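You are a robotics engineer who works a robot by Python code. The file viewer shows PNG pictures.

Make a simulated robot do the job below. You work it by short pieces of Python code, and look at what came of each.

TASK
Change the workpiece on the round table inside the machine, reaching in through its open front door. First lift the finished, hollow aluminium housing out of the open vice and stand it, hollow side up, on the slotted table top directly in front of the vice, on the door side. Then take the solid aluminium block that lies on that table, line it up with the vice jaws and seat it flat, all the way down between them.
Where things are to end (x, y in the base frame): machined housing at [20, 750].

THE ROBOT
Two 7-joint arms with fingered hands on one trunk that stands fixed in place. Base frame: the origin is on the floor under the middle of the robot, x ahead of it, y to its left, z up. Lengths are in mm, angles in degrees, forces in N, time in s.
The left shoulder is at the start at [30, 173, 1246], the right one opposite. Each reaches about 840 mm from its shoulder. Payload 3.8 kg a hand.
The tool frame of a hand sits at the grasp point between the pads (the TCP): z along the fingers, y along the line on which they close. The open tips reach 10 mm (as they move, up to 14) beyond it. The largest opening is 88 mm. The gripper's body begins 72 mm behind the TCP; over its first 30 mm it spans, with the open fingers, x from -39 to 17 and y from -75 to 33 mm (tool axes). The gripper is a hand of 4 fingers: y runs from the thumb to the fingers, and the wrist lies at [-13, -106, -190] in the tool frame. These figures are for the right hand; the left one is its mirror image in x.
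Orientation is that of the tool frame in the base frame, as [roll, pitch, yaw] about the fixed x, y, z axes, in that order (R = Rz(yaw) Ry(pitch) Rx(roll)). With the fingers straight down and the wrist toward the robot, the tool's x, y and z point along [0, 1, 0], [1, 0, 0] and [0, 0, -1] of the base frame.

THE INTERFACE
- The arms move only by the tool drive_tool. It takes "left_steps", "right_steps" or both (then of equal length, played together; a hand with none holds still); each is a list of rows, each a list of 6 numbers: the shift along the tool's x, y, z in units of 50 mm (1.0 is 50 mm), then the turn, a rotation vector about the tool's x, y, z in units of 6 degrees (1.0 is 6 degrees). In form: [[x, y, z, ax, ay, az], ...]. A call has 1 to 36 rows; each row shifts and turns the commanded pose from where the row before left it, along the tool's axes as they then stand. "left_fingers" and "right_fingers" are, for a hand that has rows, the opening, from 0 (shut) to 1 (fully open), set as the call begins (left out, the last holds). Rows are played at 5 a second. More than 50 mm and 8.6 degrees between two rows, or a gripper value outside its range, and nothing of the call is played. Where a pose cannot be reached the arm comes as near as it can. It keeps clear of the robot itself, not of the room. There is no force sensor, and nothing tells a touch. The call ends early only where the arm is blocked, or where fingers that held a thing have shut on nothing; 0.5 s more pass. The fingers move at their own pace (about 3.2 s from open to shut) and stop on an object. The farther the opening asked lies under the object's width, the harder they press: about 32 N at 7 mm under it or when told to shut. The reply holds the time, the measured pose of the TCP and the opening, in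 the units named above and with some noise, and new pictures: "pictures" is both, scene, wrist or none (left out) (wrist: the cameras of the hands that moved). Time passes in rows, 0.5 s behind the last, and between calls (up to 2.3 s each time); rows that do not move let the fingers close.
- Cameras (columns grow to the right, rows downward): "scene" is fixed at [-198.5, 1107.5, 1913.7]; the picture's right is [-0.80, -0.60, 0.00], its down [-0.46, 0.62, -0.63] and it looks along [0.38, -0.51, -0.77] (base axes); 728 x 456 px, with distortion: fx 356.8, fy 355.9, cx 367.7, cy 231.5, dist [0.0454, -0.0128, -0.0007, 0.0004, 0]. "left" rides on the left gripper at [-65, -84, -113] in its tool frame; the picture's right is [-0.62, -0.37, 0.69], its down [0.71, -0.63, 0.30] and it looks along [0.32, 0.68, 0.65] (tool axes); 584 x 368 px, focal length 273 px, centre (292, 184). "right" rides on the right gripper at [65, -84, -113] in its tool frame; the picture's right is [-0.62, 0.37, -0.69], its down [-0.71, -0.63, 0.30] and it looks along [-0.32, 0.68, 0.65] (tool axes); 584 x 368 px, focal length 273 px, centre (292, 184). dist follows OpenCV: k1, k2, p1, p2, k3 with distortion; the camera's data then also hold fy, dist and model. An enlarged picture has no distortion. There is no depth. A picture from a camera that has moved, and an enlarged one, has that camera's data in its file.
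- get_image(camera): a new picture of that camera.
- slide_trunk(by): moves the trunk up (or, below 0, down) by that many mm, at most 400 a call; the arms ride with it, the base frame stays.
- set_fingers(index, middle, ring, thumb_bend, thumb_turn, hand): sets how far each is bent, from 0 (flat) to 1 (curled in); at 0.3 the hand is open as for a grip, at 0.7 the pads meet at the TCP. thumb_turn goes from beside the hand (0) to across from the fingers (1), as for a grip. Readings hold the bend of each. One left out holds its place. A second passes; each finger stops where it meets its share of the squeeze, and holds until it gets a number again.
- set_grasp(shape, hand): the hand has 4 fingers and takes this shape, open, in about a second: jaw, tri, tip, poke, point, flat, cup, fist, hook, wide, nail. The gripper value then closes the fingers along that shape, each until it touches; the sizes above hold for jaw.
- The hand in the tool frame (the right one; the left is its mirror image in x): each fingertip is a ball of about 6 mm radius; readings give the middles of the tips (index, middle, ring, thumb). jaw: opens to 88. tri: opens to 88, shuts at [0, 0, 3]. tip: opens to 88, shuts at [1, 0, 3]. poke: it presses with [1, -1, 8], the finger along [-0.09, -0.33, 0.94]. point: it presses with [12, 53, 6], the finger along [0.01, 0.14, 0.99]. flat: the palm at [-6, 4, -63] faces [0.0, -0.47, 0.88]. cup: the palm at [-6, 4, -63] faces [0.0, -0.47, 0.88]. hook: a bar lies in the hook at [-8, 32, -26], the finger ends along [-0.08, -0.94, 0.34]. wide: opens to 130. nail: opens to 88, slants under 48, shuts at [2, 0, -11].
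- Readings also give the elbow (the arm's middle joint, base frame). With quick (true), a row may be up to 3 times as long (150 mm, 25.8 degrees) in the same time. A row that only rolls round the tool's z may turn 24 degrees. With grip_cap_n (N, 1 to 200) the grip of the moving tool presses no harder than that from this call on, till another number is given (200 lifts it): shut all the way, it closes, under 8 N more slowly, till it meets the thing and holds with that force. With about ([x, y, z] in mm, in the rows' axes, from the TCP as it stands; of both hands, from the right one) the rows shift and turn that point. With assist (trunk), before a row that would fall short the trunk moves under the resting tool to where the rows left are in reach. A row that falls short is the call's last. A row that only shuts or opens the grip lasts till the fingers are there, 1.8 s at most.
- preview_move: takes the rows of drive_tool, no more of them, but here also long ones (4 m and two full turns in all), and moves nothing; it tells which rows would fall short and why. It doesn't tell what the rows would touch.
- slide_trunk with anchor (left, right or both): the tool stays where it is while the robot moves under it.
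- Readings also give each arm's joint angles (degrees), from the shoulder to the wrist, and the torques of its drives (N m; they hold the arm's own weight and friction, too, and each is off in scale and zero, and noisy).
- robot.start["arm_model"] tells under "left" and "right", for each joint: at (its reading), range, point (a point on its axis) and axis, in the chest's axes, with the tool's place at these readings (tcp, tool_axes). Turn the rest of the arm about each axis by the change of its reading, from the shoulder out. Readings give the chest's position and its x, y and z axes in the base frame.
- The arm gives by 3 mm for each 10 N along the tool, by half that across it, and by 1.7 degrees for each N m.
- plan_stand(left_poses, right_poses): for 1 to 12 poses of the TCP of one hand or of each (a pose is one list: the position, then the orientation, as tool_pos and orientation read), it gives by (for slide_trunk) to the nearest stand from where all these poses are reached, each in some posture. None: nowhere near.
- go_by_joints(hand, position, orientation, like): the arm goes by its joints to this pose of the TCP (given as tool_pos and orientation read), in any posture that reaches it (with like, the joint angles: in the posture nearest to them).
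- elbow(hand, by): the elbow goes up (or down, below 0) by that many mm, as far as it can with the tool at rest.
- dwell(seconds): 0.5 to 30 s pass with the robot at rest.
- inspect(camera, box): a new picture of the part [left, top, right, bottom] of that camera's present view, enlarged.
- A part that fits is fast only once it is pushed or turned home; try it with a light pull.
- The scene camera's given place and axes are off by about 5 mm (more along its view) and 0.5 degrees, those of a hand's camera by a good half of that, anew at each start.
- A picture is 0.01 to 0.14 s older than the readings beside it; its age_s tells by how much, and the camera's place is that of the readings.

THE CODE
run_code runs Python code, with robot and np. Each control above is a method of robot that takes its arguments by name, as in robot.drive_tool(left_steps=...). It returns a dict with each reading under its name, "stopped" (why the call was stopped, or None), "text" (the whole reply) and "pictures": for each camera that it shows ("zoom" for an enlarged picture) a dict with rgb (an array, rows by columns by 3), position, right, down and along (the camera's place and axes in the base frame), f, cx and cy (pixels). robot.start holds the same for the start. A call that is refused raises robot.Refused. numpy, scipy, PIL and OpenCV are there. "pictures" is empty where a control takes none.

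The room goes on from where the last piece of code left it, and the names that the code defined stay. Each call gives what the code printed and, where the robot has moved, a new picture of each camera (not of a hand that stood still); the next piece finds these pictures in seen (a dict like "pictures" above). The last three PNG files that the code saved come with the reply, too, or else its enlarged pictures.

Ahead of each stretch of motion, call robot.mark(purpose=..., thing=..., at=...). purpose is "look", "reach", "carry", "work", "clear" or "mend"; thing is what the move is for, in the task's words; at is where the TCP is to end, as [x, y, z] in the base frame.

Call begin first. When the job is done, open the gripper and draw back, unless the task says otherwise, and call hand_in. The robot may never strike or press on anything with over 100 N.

Request:
begin()

```text
The code runs in /workdir/runs/start0.
clock: 0.0
left_tool_pos: [293.7, 393.7, 1293.0]
left_orientation: [180.0, 0.0, 90.0]
left_opening: 87.6
left_shape: jaw
left_bend: [0.3, 0.3, 0.3, 0.3, 0.97]
left_fingertips: [[-5.0, 48.8, 2.3], [8.6, 50.7, 2.8], [23.2, 49.9, 0.4], [0.1, -49.9, 0.5]]
left_joint angles: [24.6, -22.9, -10.9, 120.8, 5.3, 41.1, -45.7]
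left_joint torques: [-0.43, -2.33, 3.15, -6.05, 0.27, -0.44, 0.06]
left_elbow: [-58.8, 248.5, 1546.0]
right_tool_pos: [508.6, 56.6, 1325.0]
right_orientation: [-180.0, 0.0, 90.1]
right_opening: 87.9
right_shape: jaw
right_bend: [0.3, 0.3, 0.3, 0.3, 0.97]
right_fingertips: [[4.8, 48.9, 2.4], [-8.7, 50.9, 2.5], [-23.6, 49.5, 0.1], [0.1, -50.2, 1.8]]
right_joint angles: [-26.9, 30.5, 17.0, 83.6, -55.1, 59.9, 59.8]
right_joint torques: [-2.92, -11.52, 3.06, -5.23, -0.33, -0.37, -0.08]
right_elbow: [194.9, -172.0, 1522.4]
trunk travel left (down, up): [-253.0, 337.0]
chest position: [0.4, 0.7, 1244.1]
chest axes: [[1.0, 0.0, -0.0002], [0.0, 1.0, -0.0001], [0.0002, 0.0001, 1.0]]
at 0 s; pictures: scene, right, left
```

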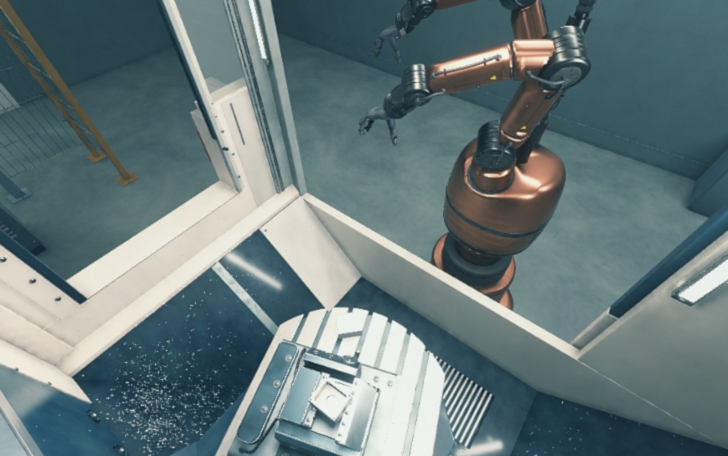

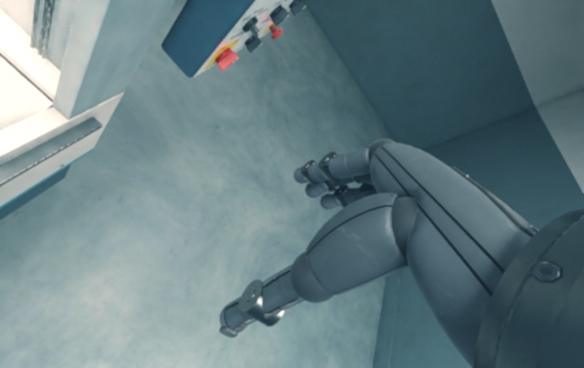

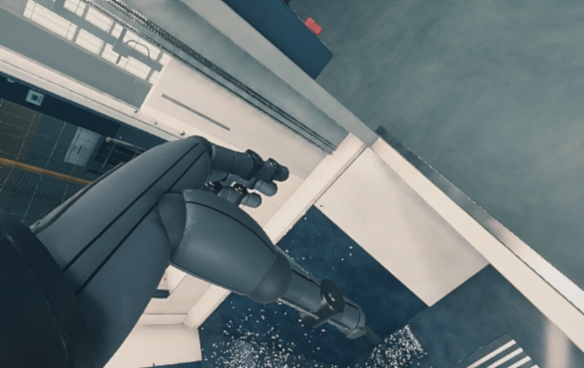

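```python
import numpy as np, json
from PIL import Image
print(robot.start.keys())
print(robot.start['arm_model'])
for k,v in robot.start['pictures'].items():
    print(k,{a:b for a,b in v.items() if a!='rgb'})
r=robot.inspect(camera='scene',box=[230,290,470,456])
z=r['pictures']['zoom']; print({a:b for a,b in z.items() if a!='rgb'}, z['rgb'].shape)
r2=robot.inspect(camera='scene',box=[275,355,395,445])
r3=robot.inspect(camera='scene',box=[300,300,420,380])
```

```text
dict_keys(['stopped', 'text', 'clock', 'left_tool_pos', 'left_orientation', 'left_opening', 'left_shape', 'left_bend', 'left_fingertips', 'left_joint angles', 'left_joint torques', 'left_elbow', 'right_tool_pos', 'right_orientation', 'right_opening', 'right_shape', 'right_bend', 'right_fingertips', 'right_joint angles', 'right_joint torques', 'right_elbow', 'trunk travel left (down, up)', 'chest position', 'chest axes', 'pictures', 'arm_model'])
{'left': {'at': [24.57, -22.89, -10.91, 120.81, 5.33, 41.14, -45.7], 'range': [[-129.0, 129.0], [-84.0, 118.0], [-147.0, 147.0], [2.0, 147.0], [-164.0, 164.0], [-115.0, 115.0], [-172.0, 172.0]], 'point': [[29.8, 119.1, -148.3], [29.8, 173.3, 0.3], [-4.4, 189.2, 89.3], [-57.9, 249.1, 303.2], [22.9, 310.7, 303.5], [188.9, 405.9, 237.8], [231.1, 406.0, 181.9]], 'axis': [[-0.0002, 0.3428, 0.9394], [-0.4157, 0.8544, -0.3118], [0.3539, -0.1639, -0.9208], [-0.5668, 0.7456, -0.3505], [-0.8203, -0.4709, 0.3247], [-0.5715, 0.6986, -0.4306], [-0.6019, -0.0002, 0.7986]], 'slides': [False, False, False, False, False, False, False], 'tcp': [294.9, 393.4, 48.0], 'tool_axes': [[0.0, 1.0, 0.0002], [1.0, 0.0, 0.0001], [0.0001, 0.0002, -1.0]]}, 'right': {'at': [-26.89, 30.47, 16.99, 83.62, -55.05, 59.9, 59.85], 'range': [[-129.0, 129.0], [-84.0, 118.0], [-147.0, 147.0], [2.0, 147.0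], [-164.0, 164.0], [-115.0, 115.0], [-172.0, 172.0]], 'point': [[29.8, -119.3, -148.3], [29.8, -173.6, 0.2], [73.5, -181.3, 86.2], [197.0, -172.4, 278.2], [272.4, -107.0, 297.3], [403.9, 44.3, 269.4], [446.0, 44.3, 213.5]], 'axis': [[0.0002, 0.343, -0.9394], [-0.4523, 0.8378, 0.3058], [0.4522, -0.0802, 0.8883], [-0.6572, 0.6435, 0.3926], [0.6496, 0.7476, -0.138], [-0.6898, 0.5033, -0.5204], [0.6023, 0.0001, -0.7983]], 'slides': [False, False, False, False, False, False, False], 'tcp': [509.9, 56.9, 79.7], 'tool_axes': [[0.0008, 1.0, 0.0007], [1.0, -0.0008, 0.0006], [0.0006, 0.0007, -1.0]]}}
scene {'position': array([-198.5, 1107.5, 1913.7]), 'right': array([-0.8009, -0.5988,  0.    ]), 'down': array([-0.4636,  0.62  , -0.633 ]), 'along': array([ 0.3791, -0.5069, -0.7742]), 'f': 356.8, 'cx': 367.7, 'cy': 231.5, 'fy': 355.9, 'dist': array([ 0.0454, -0.0128, -0.0007,  0.0004,  0.    ]), 'model': 'radial', 'age_s': 0.013}
right {'position': array([ 425.6,  122.4, 1436.8]), 'right': array([ 0.3678, -0.6212,  0.6921]), 'down': array([-0.6305, -0.7136, -0.3054]), 'along': array([ 0.6835, -0.324 , -0.6541]), 'f': 273.1, 'cx': 292.0, 'cy': 184.0, 'age_s': 0.036}
left {'position': array([ 211. ,  328.7, 1406.8]), 'right': array([-0.3684, -0.6202, -0.6925]), 'down': array([-0.6303,  0.7142, -0.3043]), 'along': array([ 0.6834,  0.3244, -0.654 ]), 'f': 273.1, 'cx': 292.0, 'cy': 184.0, 'age_s': 0.037}
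{'position': array([-198.5, 1107.5, 1913.7]), 'right': array([-0.8009, -0.5988,  0.    ]), 'down': array([-0.4636,  0.62  , -0.633 ]), 'along': array([ 0.3791, -0.5069, -0.7742]), 'f': 988.9, 'cx': 412.4, 'cy': -161.7, 'age_s': 0.013} (453, 728, 3)
at 0 s; pictures: 002_zoom.png, 003_zoom.png, 004_zoom.png
```

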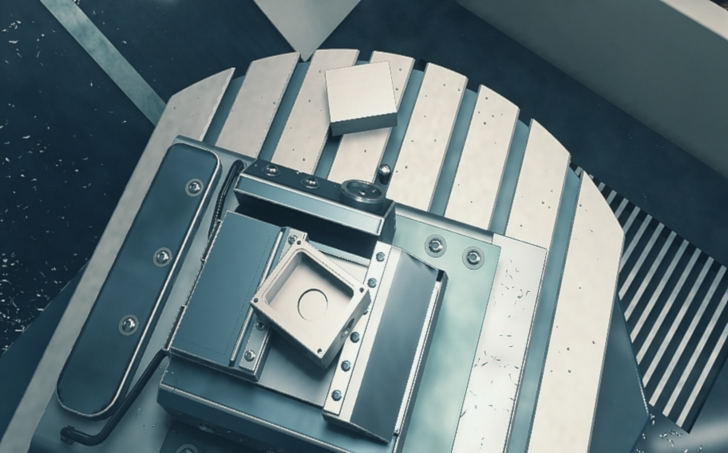

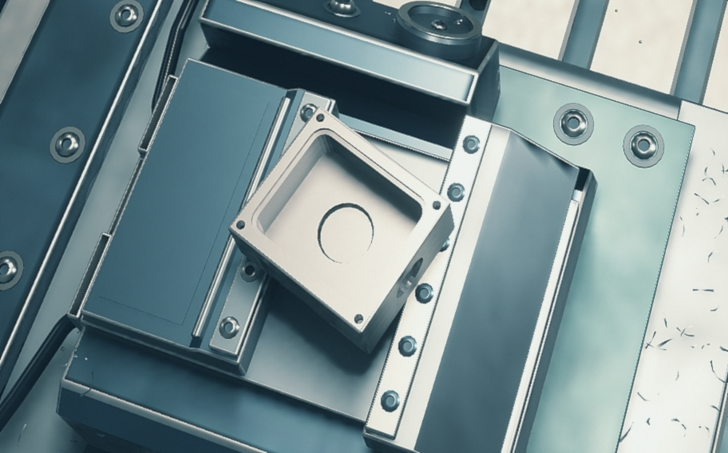

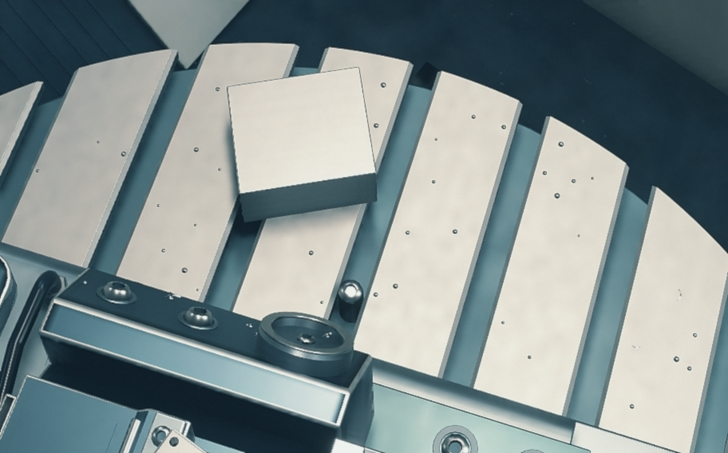

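```python
import cv2
from scipy.spatial.transform import Rotation as Rot
def ray(p,u,v):
    if 'dist' in p and p['dist'] is not None:
        K=np.array([[p['f'],0,p['cx']],[0,p.get('fy',p['f']),p['cy']],[0,0,1]])
        x,y=cv2.undistortPoints(np.array([[[u,v]]],float),K,np.array(p['dist'],float))[0,0]
    else:
        x=(u-p['cx'])/p['f']; y=(v-p['cy'])/p.get('fy',p['f'])
    d=np.array(p['along'])+x*np.array(p['right'])+y*np.array(p['down'])
    return np.array(p['position'],float), d/np.linalg.norm(d)
def atz(p,u,v,z):
    o,d=ray(p,u,v); return o+d*(z-o[2])/d[2]
def proj(p,P):
    q=np.array(P,float)-p['position']
    M=np.array([p['right'],p['down'],p['along']]).T
    x,y,z=np.linalg.solve(M,q)
    x/=z;y/=z
    if 'dist' in p and p['dist'] is not None:
        k1,k2,p1,p2,k3=p['dist']; r=x*x+y*y; s=1+k1*r+k2*r*r+k3*r**3
        x,y=x*s+2*p1*x*y+p2*(r+2*x*x), y*s+p1*(r+2*y*y)+2*p2*x*y
    return np.array([p['cx']+p['f']*x,p['cy']+p.get('fy',p['f'])*y])
def tri(obs):
    A=np.zeros((3,3));b=np.zeros(3);R=[]
    for p,u,v in obs:
        o,d=ray(p,u,v);M=np.eye(3)-np.outer(d,d);A+=M;b+=M@o;R.append((M,o))
    X=np.linalg.solve(A,b)
    return X,[float(np.linalg.norm(M@(X-o))) for M,o in R]
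np.set_printoptions(precision=1,suppress=True)
S0=robot.start['pictures']['scene'];L0=robot.start['pictures']['left']
Z1=r['pictures']['zoom'];Z2=r2['pictures']['zoom'];Z3=r3['pictures']['zoom']
for z in (800,850,900,950,1000):
    print(z,'target px',proj(Z1,[20,750,z]))
    print(' block',[atz(Z3,u,v,z) for u,v in [(227,86),(359,67),(376,173),(239,194)]])
    print(' hous',[atz(Z2,u,v,z) for u,v in [(320,108),(449,204),(361,332),(229,227)]])
print(tri([(S0,329,309),(L0,428,307)]))
print(tri([(S0,260,230),(L0,313,205)]))
print(tri([(S0,360,276),(L0,489,264)]))
print(tri([(S0,303,196),(L0,371,146)]))
a=robot.inspect(camera='scene',box=[295,368,373,428])['pictures']['zoom']
b=robot.inspect(camera='scene',box=[150,0,728,400])['pictures']['zoom']
c=robot.inspect(camera='left',box=[292,184,584,368])['pictures']['zoom']
Z4=a
```

```text
800 target px [446.8 173.7]
 block [array([213.9, 734.9, 800. ]), array([158.7, 678.3, 800. ]), array([110.2, 725.2, 800. ]), array([165.3, 782.2, 800. ])]
 hous [array([108.7, 904.3, 800. ]), array([ 14.6, 900.5, 800. ]), array([ 12.2, 981.3, 800. ]), array([107. , 984.9, 800. ])]
850 target px [448.  156.9]
 block [array([195.4, 751.6, 850. ]), array([142.7, 697.6, 850. ]), array([ 96.3, 742.4, 850. ]), array([148.9, 796.8, 850. ])]
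 hous [array([ 94.9, 913.5, 850. ]), array([  5.1, 909.8, 850. ]), array([  2.8, 986.9, 850. ]), array([ 93.3, 990.4, 850. ])]
900 target px [449.3 138.8]
 block [array([176.9, 768.4, 900. ]), array([126.7, 716.8, 900. ]), array([ 82.5, 759.5, 900. ]), array([132.6, 811.4, 900. ])]
 hous [array([ 81.1, 922.6, 900. ]), array([ -4.5, 919.1, 900. ]), array([ -6.7, 992.6, 900. ]), array([ 79.5, 995.9, 900. ])]
950 target px [450.7 119.3]
 block [array([158.4, 785.1, 950. ]), array([110.6, 736.1, 950. ]), array([ 68.6, 776.7, 950. ]), array([116.3, 826. , 950. ])]
 hous [array([ 67.3, 931.7, 950. ]), array([-14.1, 928.4, 950. ]), array([-16.1, 998.3, 950. ]), array([  65.8, 1001.4,  950. ])]
1000 target px [452.3  98.3]
 block [array([ 139.8,  801.8, 1000. ]), array([  94.6,  755.4, 1000. ]), array([  54.7,  793.8, 1000. ]), array([ 100. ,  840.6, 1000. ])]
 hous [array([  53.5,  940.8, 1000. ]), array([ -23.6,  937.7, 1000. ]), array([ -25.6, 1003.9, 1000. ]), array([  52.1, 1006.9, 1000. ])]
(array([391.6, 613.1, 445.7]), [2.295709422878504, 2.2957094228785917])
(array([732.7, 616.8, 768.4]), [6.352838123767847, 6.352838123768042])
(array([386.6, 393.7, 449. ]), [4.195367488330012, 4.19536748833004])
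(array([726.1, 364.4, 768.9]), [5.329260851112073, 5.329260851111976])
at 0 s; pictures: 005_zoom.png, 006_zoom.png, 007_zoom.png
```

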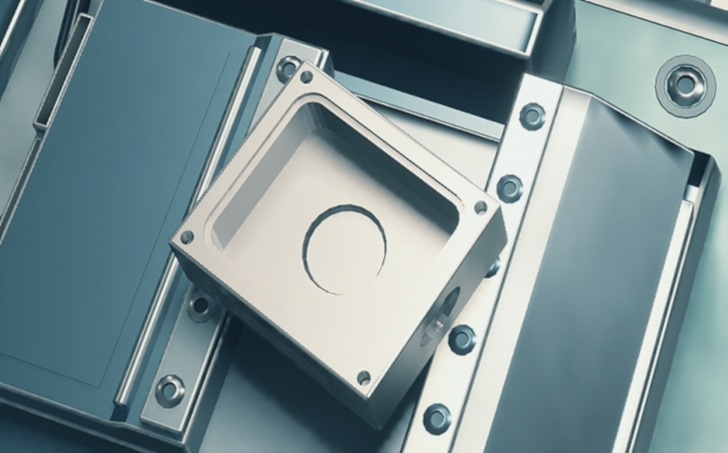

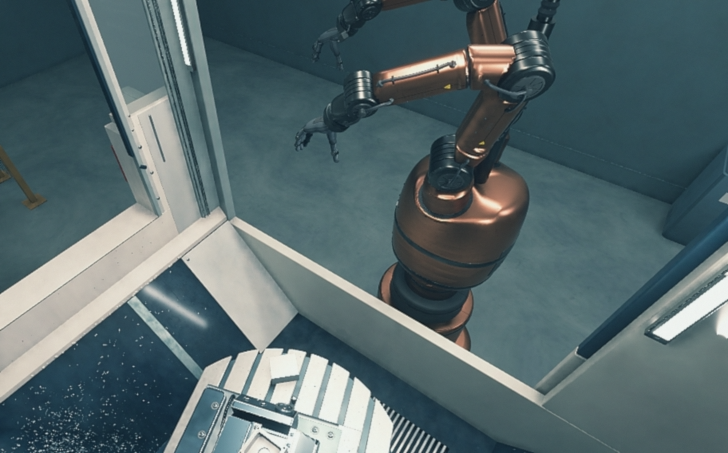

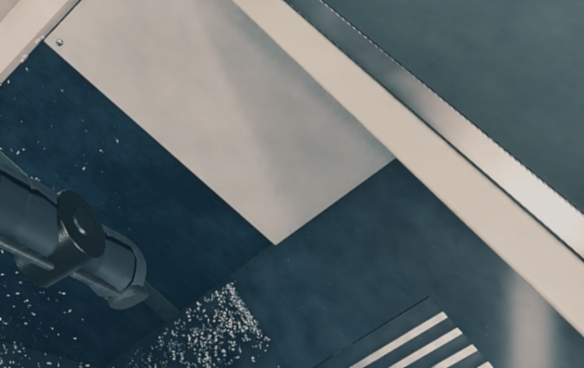

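```python
def ang(p,a,b,z=950):
    A=atz(p,*a,z);B=atz(p,*b,z);d=B-A;return A,B,round(float(np.degrees(np.arctan2(d[1],d[0]))),1),round(float(np.linalg.norm(d)),1)
print('jaw R',ang(Z4,(523,73),(402,452)))
print('jaw L',ang(Z4,(331,52),(183,432)))
print('hous',ang(Z4,(305,60),(168,241)),ang(Z4,(305,60),(501,206)))
print('slot',ang(Z3,(440,72),(357,357)),ang(Z3,(548,117),(473,386)))
print('bar',ang(Z3,(52,303),(350,390)))
# vertical edges
def height(p,top,bot,z):
    A=atz(p,*top,z);o,d=ray(p,*bot)
    t=np.dot(A[:2]-o[:2],d[:2])/np.dot(d[:2],d[:2]);B=o+t*d
    return A,B
print(height(Z3,(376,173),(377,200),900),height(Z3,(239,194),(244,221),900))
print(height(Z4,(367,398),(380,431),1000))
print('sill',atz(S0,305,196,770),atz(S0,578,350,770),atz(S0,578,358,770))
def Rtool(yaw,tilt):
    # yaw: heading of tool y (deg from +x); tilt: fingers lean forward along the heading
    R0=np.array([[0,1,0],[1,0,0],[0,0,-1]],float).T
    return Rot.from_euler('z',yaw,degrees=True).as_matrix()@Rot.from_euler('y',-tilt,degrees=True).as_matrix()@R0
def rpy(R): return list(Rot.from_matrix(R).as_euler('xyz',degrees=True))
print(Rtool(90,20))
for y in (940,960,980):
  for t in (0,10,20,30,40):
    try:
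        o=robot.plan_stand(left_poses=[[20,y,960]+rpy(Rtool(90,t))]);print(y,t,o['text'])
    except robot.Refused as e: print(y,t,e)
```

```text
jaw R (array([  5.9, 890.1, 950. ]), array([ -34.8, 1003.5,  950. ]), 109.7, 120.5)
jaw L (array([ 62.7, 923.9, 950. ]), array([  24. , 1040.5,  950. ]), 108.4, 122.8)
hous (array([ 68.1, 931.3, 950. ]), array([  66.2, 1001.8,  950. ]), 91.6, 70.6) (array([ 68.1, 931.3, 950. ]), array([-14.6, 928. , 950. ]), -177.7, 82.7)
slot (array([ 75.5, 713.3, 950. ]), array([ 20.5, 854.5, 950. ]), 111.3, 151.5) (array([ 16.8, 700.6, 950. ]), array([-31. , 832.7, 950. ]), 109.9, 140.5)
bar (array([153. , 921.5, 950. ]), array([ 13.8, 868.5, 950. ]), -159.2, 148.9)
(array([ 82.5, 759.5, 900. ]), array([ 82.4, 759.4, 865.3])) (array([132.6, 811.4, 900. ]), array([132.3, 811.1, 864.7]))
(array([ -25.6, 1004. , 1000. ]), array([ -26. , 1003.4,  952.8]))
sill [711.3 362.  770. ] [-474.1  349.4  770. ] [-481.7  375.8  770. ]
[[-1.   0.   0. ]
 [ 0.   0.9  0.3]
 [ 0.   0.3 -0.9]]
940 0 by: None
940 10 by: None
940 20 by: None
940 30 by: -100.0
940 40 by: -200.0
960 0 by: None
960 10 by: None
960 20 by: None
960 30 by: None
960 40 by: -200.0
980 0 by: None
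980 10 by: None
980 20 by: None
980 30 by: None
980 40 by: None
at 0 s; pictures: scene
```

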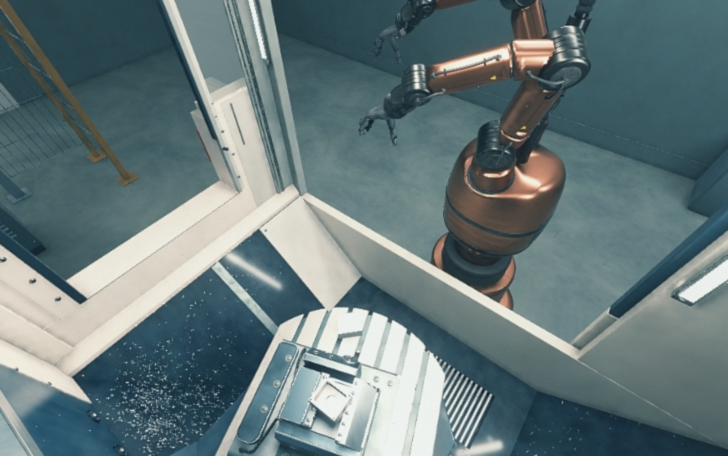

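```python
AM=robot.start['arm_model']['left']
def fk(q,chest):
    T=np.eye(4);pts=[]
    for i in range(7):
        a=np.array(AM['axis'][i]);a/=np.linalg.norm(a);p=np.array(AM['point'][i])
        pts.append((T@np.r_[p,1])[:3]+chest)
        R=Rot.from_rotvec(a*np.radians(q[i]-AM['at'][i])).as_matrix()
        M=np.eye(4);M[:3,:3]=R;M[:3,3]=p-R@p;T=T@M
    return (T@np.r_[AM['tcp'],1])[:3]+chest, T[:3,:3]@np.array(AM['tool_axes']).T, np.array(pts)
q=np.array(AM['at'],float)
for e in (2,5,10,15,20,30,40):
    q[3]=e;P,R,pts=fk(q,np.zeros(3));print(e,np.linalg.norm(pts[5]-pts[1]))
for P in ([49,950,835],[49,915,835],[60,943,785],[160,730,790],[20,750,800]):
  for t in (0,10,20,25,30,35,40,50):
    o=robot.plan_stand(left_poses=[P+rpy(Rtool(92,t))])
    w=np.array(P)+Rtool(92,t)@[13,-106,-190]
    print(P,t,o['text'],round(np.linalg.norm(w-[30,173,1000])))
print(tri([(robot.start['pictures']['right'],190,77),(L0,314,79)]))
```

```text
2 621.0276917994271
5 622.3916501213396
10 623.7181810368277
15 623.8592932149186
20 622.8147167741926
30 617.1787533735956
40 606.853392265803
[49, 950, 835] 0 by: None 671
[49, 950, 835] 10 by: None 639
[49, 950, 835] 20 by: None 613
[49, 950, 835] 25 by: None 602
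[49, 950, 835] 30 by: None 592
[49, 950, 835] 35 by: -200.0 585
[49, 950, 835] 40 by: -200.0 580
[49, 950, 835] 50 by: -200.0 577
[49, 915, 835] 0 by: None 636
[49, 915, 835] 10 by: None 604
[49, 915, 835] 20 by: -200.0 578
[49, 915, 835] 25 by: -200.0 567
[49, 915, 835] 30 by: -200.0 558
[49, 915, 835] 35 by: -200.0 550
[49, 915, 835] 40 by: -200.0 546
[49, 915, 835] 50 by: -200.0 543
[60, 943, 785] 0 by: None 664
[60, 943, 785] 10 by: None 634
[60, 943, 785] 20 by: None 610
[60, 943, 785] 25 by: None 600
[60, 943, 785] 30 by: None 592
[60, 943, 785] 35 by: None 587
[60, 943, 785] 40 by: None 583
[60, 943, 785] 50 by: None 583
[160, 730, 790] 0 by: -100.0 467
[160, 730, 790] 10 by: -100.0 439
[160, 730, 790] 20 by: -100.0 416
[160, 730, 790] 25 by: -100.0 408
[160, 730, 790] 30 by: -100.0 402
[160, 730, 790] 35 by: -100.0 399
[160, 730, 790] 40 by: -100.0 397
[160, 730, 790] 50 by: -100.0 402
[20, 750, 800] 0 by: -100.0 471
[20, 750, 800] 10 by: -100.0 441
[20, 750, 800] 20 by: -100.0 416
[20, 750, 800] 25 by: -100.0 407
[20, 750, 800] 30 by: -100.0 400
[20, 750, 800] 35 by: -100.0 395
[20, 750, 800] 40 by: -100.0 393
[20, 750, 800] 50 by: -100.0 397
(array([1095.8,  303.3,  796.1]), [32.897096468208154, 32.89709646820821])
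at 0 s; pictures: scene
```

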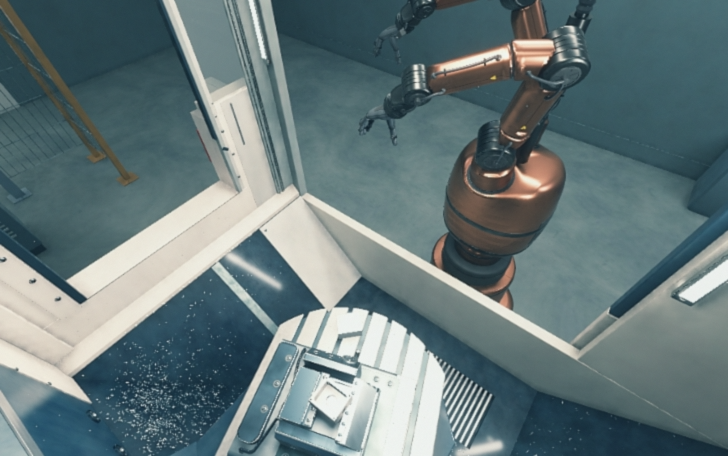

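```python
from scipy.spatial.transform import Slerp
ST={'P':np.array(robot.start['left_tool_pos'],float),'R':Rot.from_euler('xyz',robot.start['left_orientation'],degrees=True).as_matrix()}
def meas(o): return np.array(o['left_tool_pos'],float),Rot.from_euler('xyz',o['left_orientation'],degrees=True).as_matrix()
def rows_for(wps,step=40,turn=7.5,P0=None,R0=None):
    P=ST['P'].copy() if P0 is None else np.array(P0,float);R=ST['R'].copy() if R0 is None else R0;rows=[]
    for w in wps:
        P1=np.array(w[0],float);R1=w[1];s=w[2] if len(w)>2 else step
        a=np.degrees(Rot.from_matrix(R.T@R1).magnitude())
        n=max(1,int(np.ceil(max(np.linalg.norm(P1-P)/s,a/turn)-1e-6)))
        sl=Slerp([0,1],Rot.from_matrix([R,R1]));Pa=P.copy()
        for i in range(1,n+1):
            Pn=Pa+(P1-Pa)*i/n;Rn=sl(i/n).as_matrix()
            rows.append([float(x) for x in np.r_[R.T@(Pn-P)/50,np.degrees(Rot.from_matrix(R.T@Rn).as_rotvec())/6]]);P,R=Pn,Rn
    return rows,P,R
def show(o):
    for k in ('stopped','clock','left_tool_pos','left_orientation','left_opening','left_bend','left_fingertips','left_joint angles','left_joint torques','left_elbow','chest position'): print(k,o.get(k))
def go(wps,step=40,turn=7.5,**kw):
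    rows,P,R=rows_for(wps,step,turn)
    o=robot.drive_tool(left_steps=rows,**kw);ST['P'],ST['R']=P,R;ST['o']=o
    Pm,Rm=meas(o);show(o);print('rows',len(rows),'err',Pm-P,np.degrees(Rot.from_matrix(Rm@R.T).as_rotvec()))
    return o
def prev(wps,step=40,turn=7.5):
    rows,P,R=rows_for(wps,step,turn);print(len(rows),robot.preview_move(left_steps=rows)['text'])
W=[([215,560,1290],Rtool(45,0)),([80,680,1285],Rtool(90,0))]
prev(W)
```

```text
12 every row is in reach
left fingertips at the last pose, as now bent (base frame): [[86.0, 729.0, 1284.0], [72.0, 730.0, 1283.0], [58.0, 730.0, 1286.0], [81.0, 630.0, 1285.0]]
at 0 s; pictures: scene
```

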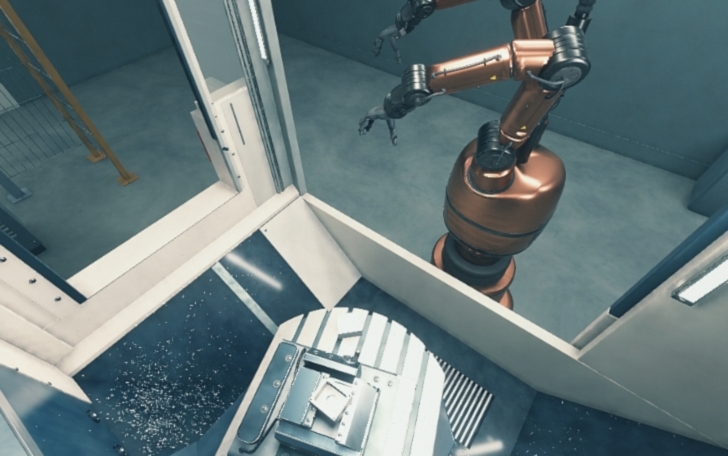

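```python
robot.mark(purpose='reach',thing='finished aluminium housing',at=[80,680,1285])
o=go(W)
```

```text
stopped None
clock 2.9
left_tool_pos [83.0, 677.9, 1283.4]
left_orientation [-179.9, 0.0, 179.9]
left_opening 87.6
left_bend [0.3, 0.3, 0.3, 0.3, 0.97]
left_fingertips [[-5.0, 48.8, 2.3], [8.6, 50.7, 2.8], [23.2, 49.9, 0.4], [0.1, -49.9, 0.5]]
left_joint angles [68.6, -6.4, -12.6, 97.9, -15.2, 32.4, 16.6]
left_joint torques [-0.51, -6.65, 0.91, -7.31, -0.02, -0.69, 0.1]
left_elbow [22.1, 289.6, 1551.9]
chest position [0.4, 1.0, 1244.1]
rows 12 err [ 3.  -2.1 -1.6] [-0.1  0.  -0.1]
at 3 s; pictures: scene, left
```

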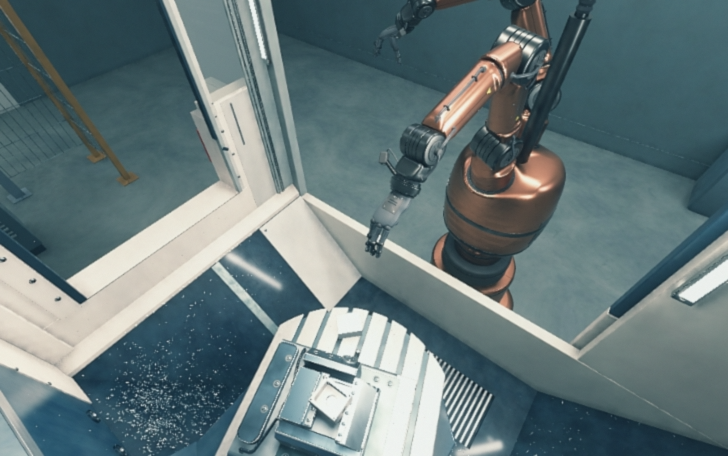

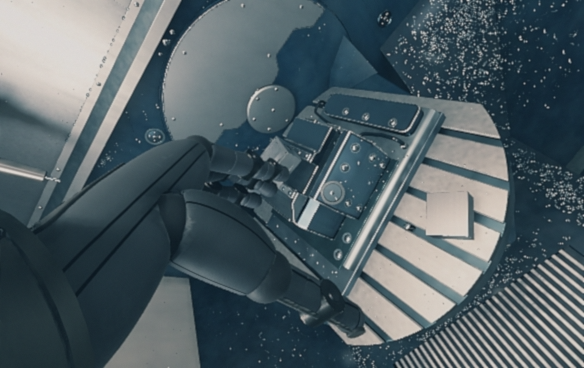

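```python
L1=robot.get_image(camera='left')['pictures']['left']
print({a:b for a,b in L1.items() if a!='rgb'})
A1=robot.inspect(camera='left',box=[390,170,510,250])['pictures']['zoom']
A2=robot.inspect(camera='left',box=[240,110,400,240])['pictures']['zoom']
A3=robot.inspect(camera='left',box=[240,125,340,200])['pictures']['zoom']
```

```text
{'position': array([ 146. ,  594.4, 1397.1]), 'right': array([ 0.6, -0.4, -0.7]), 'down': array([-0.7, -0.6, -0.3]), 'along': array([-0.3,  0.7, -0.7]), 'f': 273.1, 'cx': 292.0, 'cy': 184.0, 'age_s': 0.046}
at 3 s; pictures: 070_zoom.png, 071_zoom.png, 072_zoom.png
```

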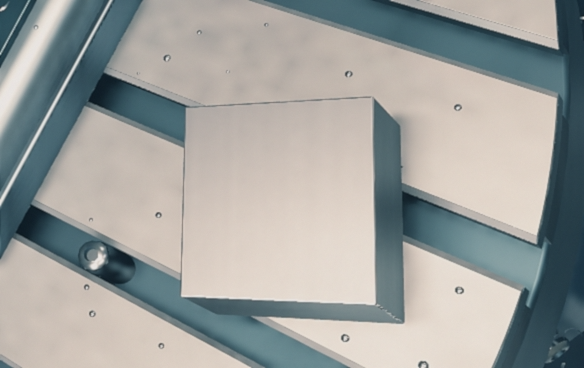

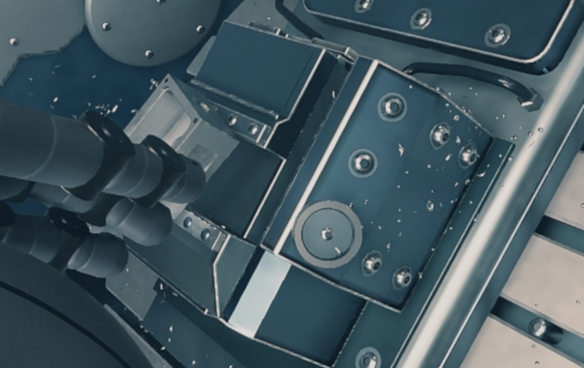

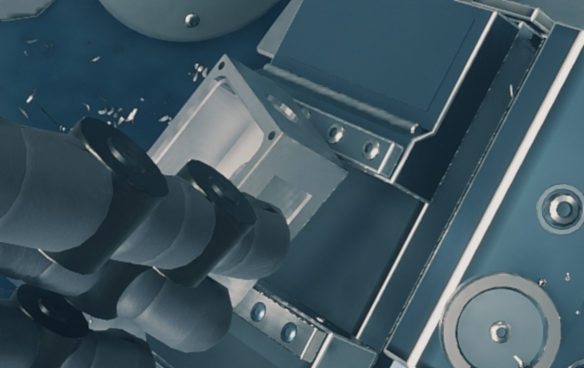

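```python
B=[]
for a,b in [((373,96),(227,86)),((375,305),(359,67)),((181,296),(376,173)),((186,107),(239,194))]:
    X,e=tri([(A1,*a),(Z3,*b)]);B.append(X);print('block',X,np.round(e,1))
B=np.array(B);print([np.linalg.norm(B[i]-B[i-1]) for i in range(4)])
for n,a,b in [('h++',(221,66),(187,237)),('h+-',(271,136),(306,77)),('jawL',(371,151),(289,69)),('jawR1',(289,332),(532,116)),('jawR2',(259,312),(510,188))]:
    print(n,*tri([(A3,*a),(Z4,*b)]))
print('pin',*tri([(A1,94,256),(Z3,350,291)]))
print('drop',*tri([(A1,158,215),(Z3,311,253)]))
print('drop',*tri([(A1,348,74),(Z3,196,149)]))
print('drop',*tri([(A1,167,58),(Z3,184,270)]))
print('drop',*tri([(A1,92,314),(Z3,395,286)]))
print('dial',*tri([(A2,327,233),(Z3,308,338)]))
print('screw',*tri([(A2,391,107),(Z3,116,290)]))
```

```text
block [170.2 776.3 922.2] [1.5 1.5]
block [121.  725.4 920.9] [1.2 1.2]
block [ 77.6 767.2 920.9] [1.1 1.1]
block [126.6 818.2 921.8] [1.1 1.1]
[np.float64(60.46614576032458), np.float64(70.69774177712516), np.float64(60.25124389109599), np.float64(70.71226180398743)]
h++ [  20.9 1014.8 1103.2] [0.3101418072625488, 0.31014180726249735]
h+- [  22.7  962.9 1103.5] [0.39166271326925994, 0.39166271326912216]
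jawL [  38.1  957.5 1066.7] [0.14621713611956674, 0.1462171361195825]
jawR1 [ -28.7  925.1 1068.4] [0.3441345292252338, 0.34413452922527443]
jawR2 [ -35.9  944.7 1068.2] [0.3382349506895521, 0.3382349506897176]
pin [ 58.6 813.9 887.2] [0.6166208946285747, 0.6166208946286607]
drop [ 87.8 809.8 885.5] [0.9342330583525645, 0.934233058352364]
drop [172.9 802.2 886.4] [1.2691517089463198, 1.2691517089465583]
drop [134.5 856.2 886.2] [0.9606337917648248, 0.9606337917646346]
drop [ 42.2 797.4 885.3] [0.5721297362467398, 0.5721297362468492]
dial [  25.1  882.6 1031.3] [1.2836860351412314, 1.2836860351411328]
screw [ 105.9  915.8 1029.4] [0.48483056922258755, 0.48483056922257484]
at 3 s; pictures: none, as the robot has not moved
```

```python
def projN(p,P):
    q=(P-p['position'])@np.linalg.inv(np.array([p['right'],p['down'],p['along']]))
    x=q[...,0]/q[...,2];y=q[...,1]/q[...,2]
    return p['cx']+p['f']*x,p['cy']+p.get('fy',p['f'])*y
def ortho(p,c,z,yaw,half=80,s=5,name=None):
    n=int(2*half*s);a=(np.arange(n)+.5)/s-half;U,V=np.meshgrid(a,-a)
    ca,sa=np.cos(np.radians(yaw)),np.sin(np.radians(yaw))
    P=np.stack([c[0]+ca*U-sa*V,c[1]+sa*U+ca*V,np.full_like(U,z)],-1)
    u,v=projN(p,P);im=cv2.remap(np.ascontiguousarray(p['rgb']),u.astype('f4'),v.astype('f4'),cv2.INTER_CUBIC)
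    for k in range(-half//10*10,half+1,10):
        i=int((k+half)*s);cv2.line(im,(i,0),(i,8),(255,255,0),1);cv2.line(im,(0,i),(8,i),(255,255,0),1)
        if k%20==0:
            cv2.putText(im,str(k),(i-10,22),0,.4,(255,255,0));cv2.putText(im,str(-k),(10,i+4),0,.4,(255,255,0))
        for m in range(-half//10*10,half+1,10): cv2.circle(im,(i,int((m+half)*s)),1,(255,0,0),-1)
    if name: Image.fromarray(im).save(name)
    return im
H=np.array([atz(Z4,u,v,1103.3) for u,v in [(305,60),(501,206),(367,398),(168,241)]]);print(H,H.mean(0),[np.linalg.norm(H[i]-H[i-1]) for i in range(4)])
print(height(Z4,(367,398),(380,431),1103.3))
ortho(Z2,(-9,988),1067,19,name='o1.png');ortho(A2,(-9,988),1067,19,name='o2.png')
Z5=robot.inspect(camera='scene',box=[296,366,356,432])['pictures']['zoom']
Image.fromarray(Z5['rgb']).resize((1456,906),Image.LANCZOS).save('z5.png')
```

```text
[[  25.7  959.3 1103.3]
 [ -43.8  956.5 1103.3]
 [ -45.1 1015.7 1103.3]
 [  24.1 1018.6 1103.3]] [  -9.8  987.5 1103.3] [np.float64(59.357478115281204), np.float64(69.56924710230297), np.float64(59.198936613620646), np.float64(69.25683971328272)]
(array([ -45.1, 1015.7, 1103.3]), array([ -45.5, 1015.2, 1061.4]))
at 3 s; pictures: o1.png, o2.png, z5.png
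```

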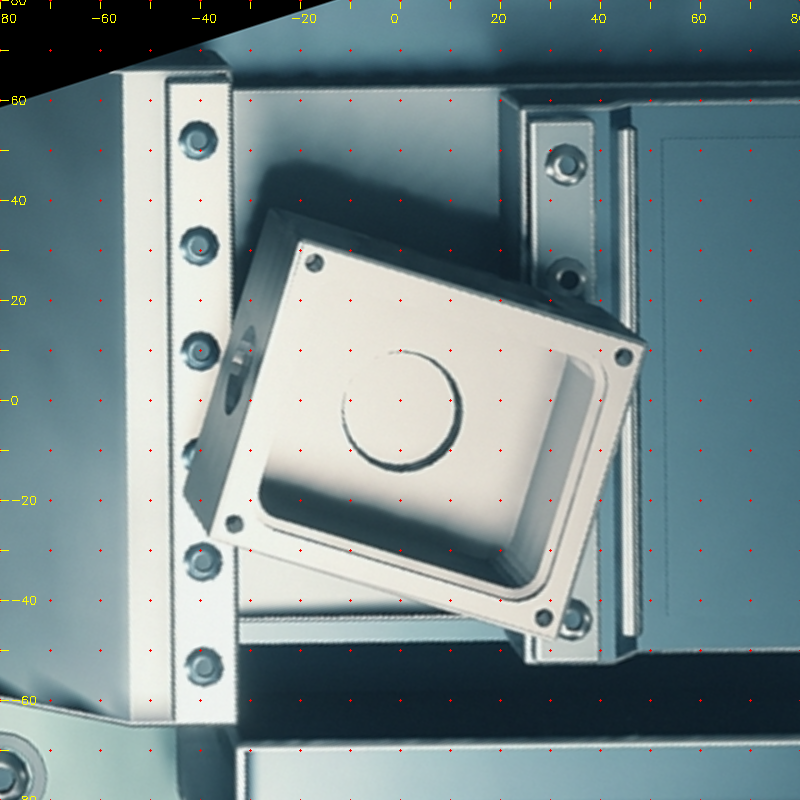

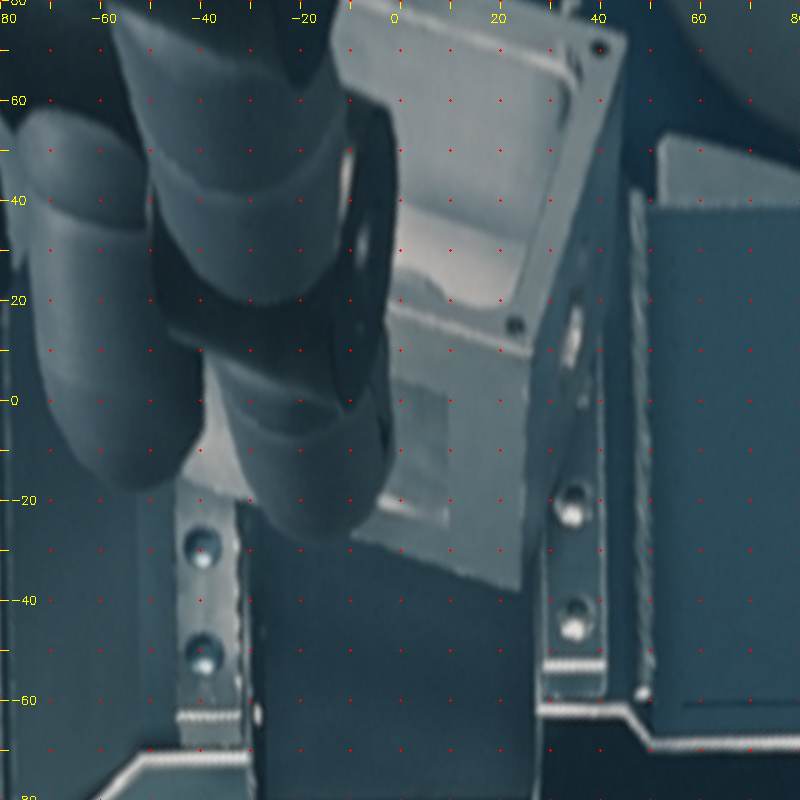

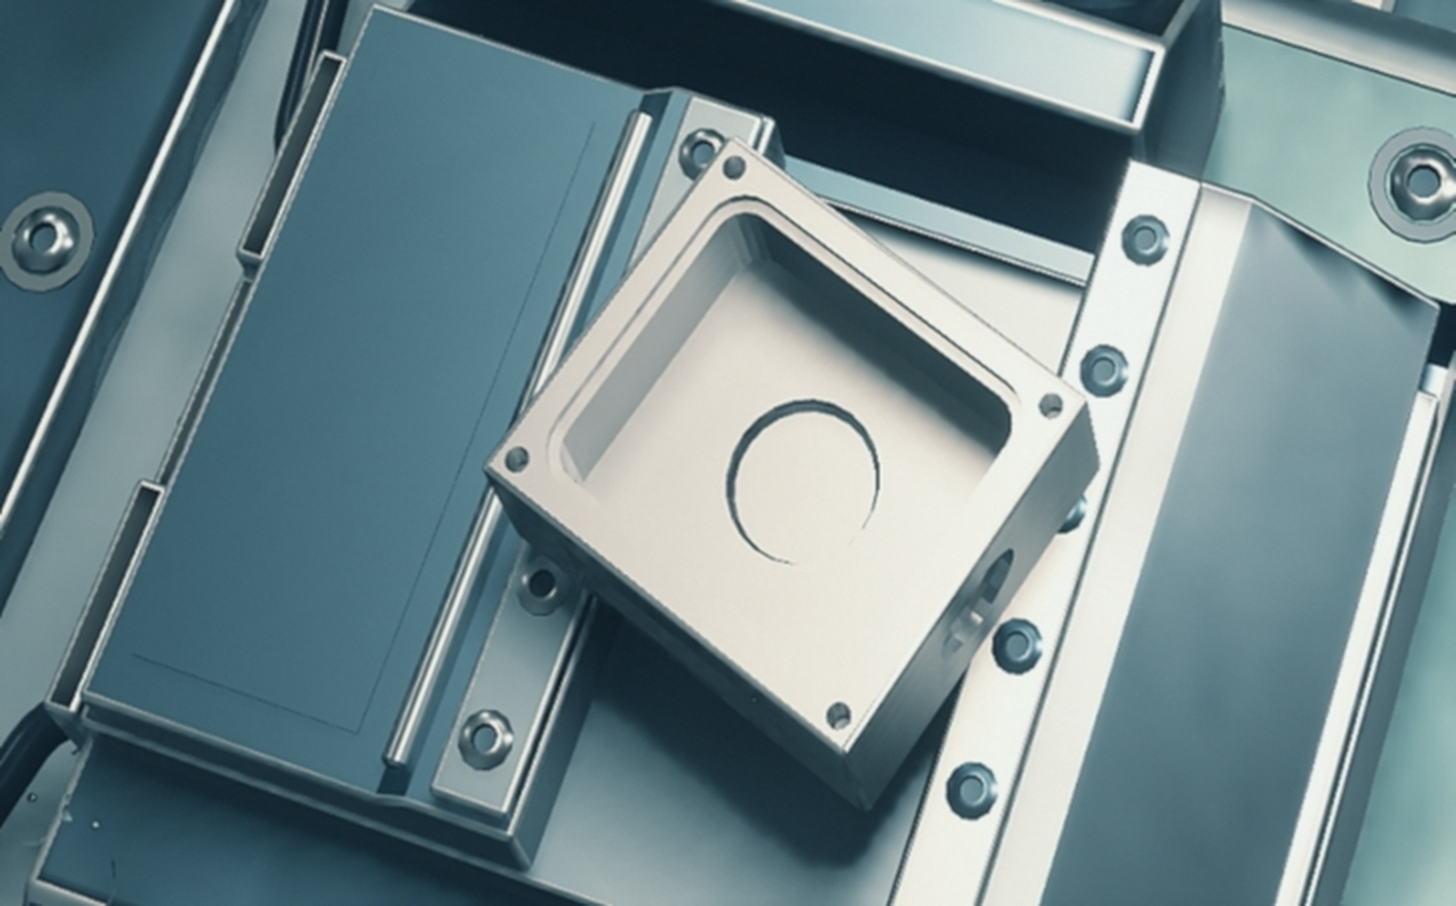

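```python
C0=np.array([-9,988.]);YV=19
def uv(P,c=C0,yaw=YV):
    d=np.array(P)[:2]-c;ca,sa=np.cos(np.radians(yaw)),np.sin(np.radians(yaw));return np.array([ca*d[0]+sa*d[1],-sa*d[0]+ca*d[1],P[2]])
def xy(u,v,z,c=C0,yaw=YV):
    ca,sa=np.cos(np.radians(yaw)),np.sin(np.radians(yaw));return np.array([c[0]+ca*u-sa*v,c[1]+sa*u+ca*v,z])
for z in (1060,1050,1045,1040,1035,1030,1020):
    print(z,[uv(atz(Z4,*p,z)) for p in [(360,97),(500,140),(503,124)]],[uv(atz(A3,*p,z)) for p in [(421,203),(355,337),(361,340)]])
Z6=robot.inspect(camera='scene',box=[296,398,356,438])['pictures']['zoom']
Z7=robot.inspect(camera='scene',box=[312,362,372,402])['pictures']['zoom']
A4=robot.inspect(camera='left',box=[270,140,330,215])['pictures']['zoom']
for n,p in (('z6',Z6),('z7',Z7),('a4',A4)):
    im=Image.fromarray(p['rgb']);im.resize((im.width*2,im.height*2),Image.LANCZOS).save(n+'.png')
```

```text
1060 [array([  12.5,  -44.8, 1060. ]), array([ -31.6,  -46. , 1060. ]), array([ -30.9,  -50.6, 1060. ])] [array([  26.1,  -74. , 1060. ]), array([ -27.7,  -76.5, 1060. ]), array([ -27.4,  -80. , 1060. ])]
1050 [array([  14.2,  -47.4, 1050. ]), array([ -30.3,  -48.6, 1050. ]), array([ -29.6,  -53.2, 1050. ])] [array([  26.3,  -63.6, 1050. ]), array([ -29.1,  -66.3, 1050. ]), array([ -28.8,  -69.8, 1050. ])]
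1045 [array([  15.1,  -48.7, 1045. ]), array([ -29.7,  -49.9, 1045. ]), array([ -29. ,  -54.6, 1045. ])] [array([  26.4,  -58.4, 1045. ]), array([ -29.8,  -61.1, 1045. ]), array([ -29.4,  -64.7, 1045. ])]
1040 [array([  16.,  -50., 1040.]), array([ -29. ,  -51.2, 1040. ]), array([ -28.4,  -55.9, 1040. ])] [array([  26.5,  -53.3, 1040. ]), array([ -30.4,  -56. , 1040. ]), array([ -30.1,  -59.7, 1040. ])]
1035 [array([  16.9,  -51.3, 1035. ]), array([ -28.4,  -52.5, 1035. ]), array([ -27.7,  -57.2, 1035. ])] [array([  26.6,  -48.1, 1035. ]), array([ -31.1,  -50.9, 1035. ]), array([ -30.8,  -54.6, 1035. ])]
1030 [array([  17.8,  -52.5, 1030. ]), array([ -27.8,  -53.8, 1030. ]), array([ -27.1,  -58.5, 1030. ])] [array([  26.7,  -42.9, 1030. ]), array([ -31.8,  -45.7, 1030. ]), array([ -31.5,  -49.5, 1030. ])]
1020 [array([  19.6,  -55.1, 1020. ]), array([ -26.5,  -56.4, 1020. ]), array([ -25.8,  -61.2, 1020. ])] [array([  27. ,  -32.6, 1020. ]), array([ -33.2,  -35.5, 1020. ]), array([ -32.8,  -39.3, 1020. ])]
at 3 s; pictures: z6.png, z7.png, a4.png
```

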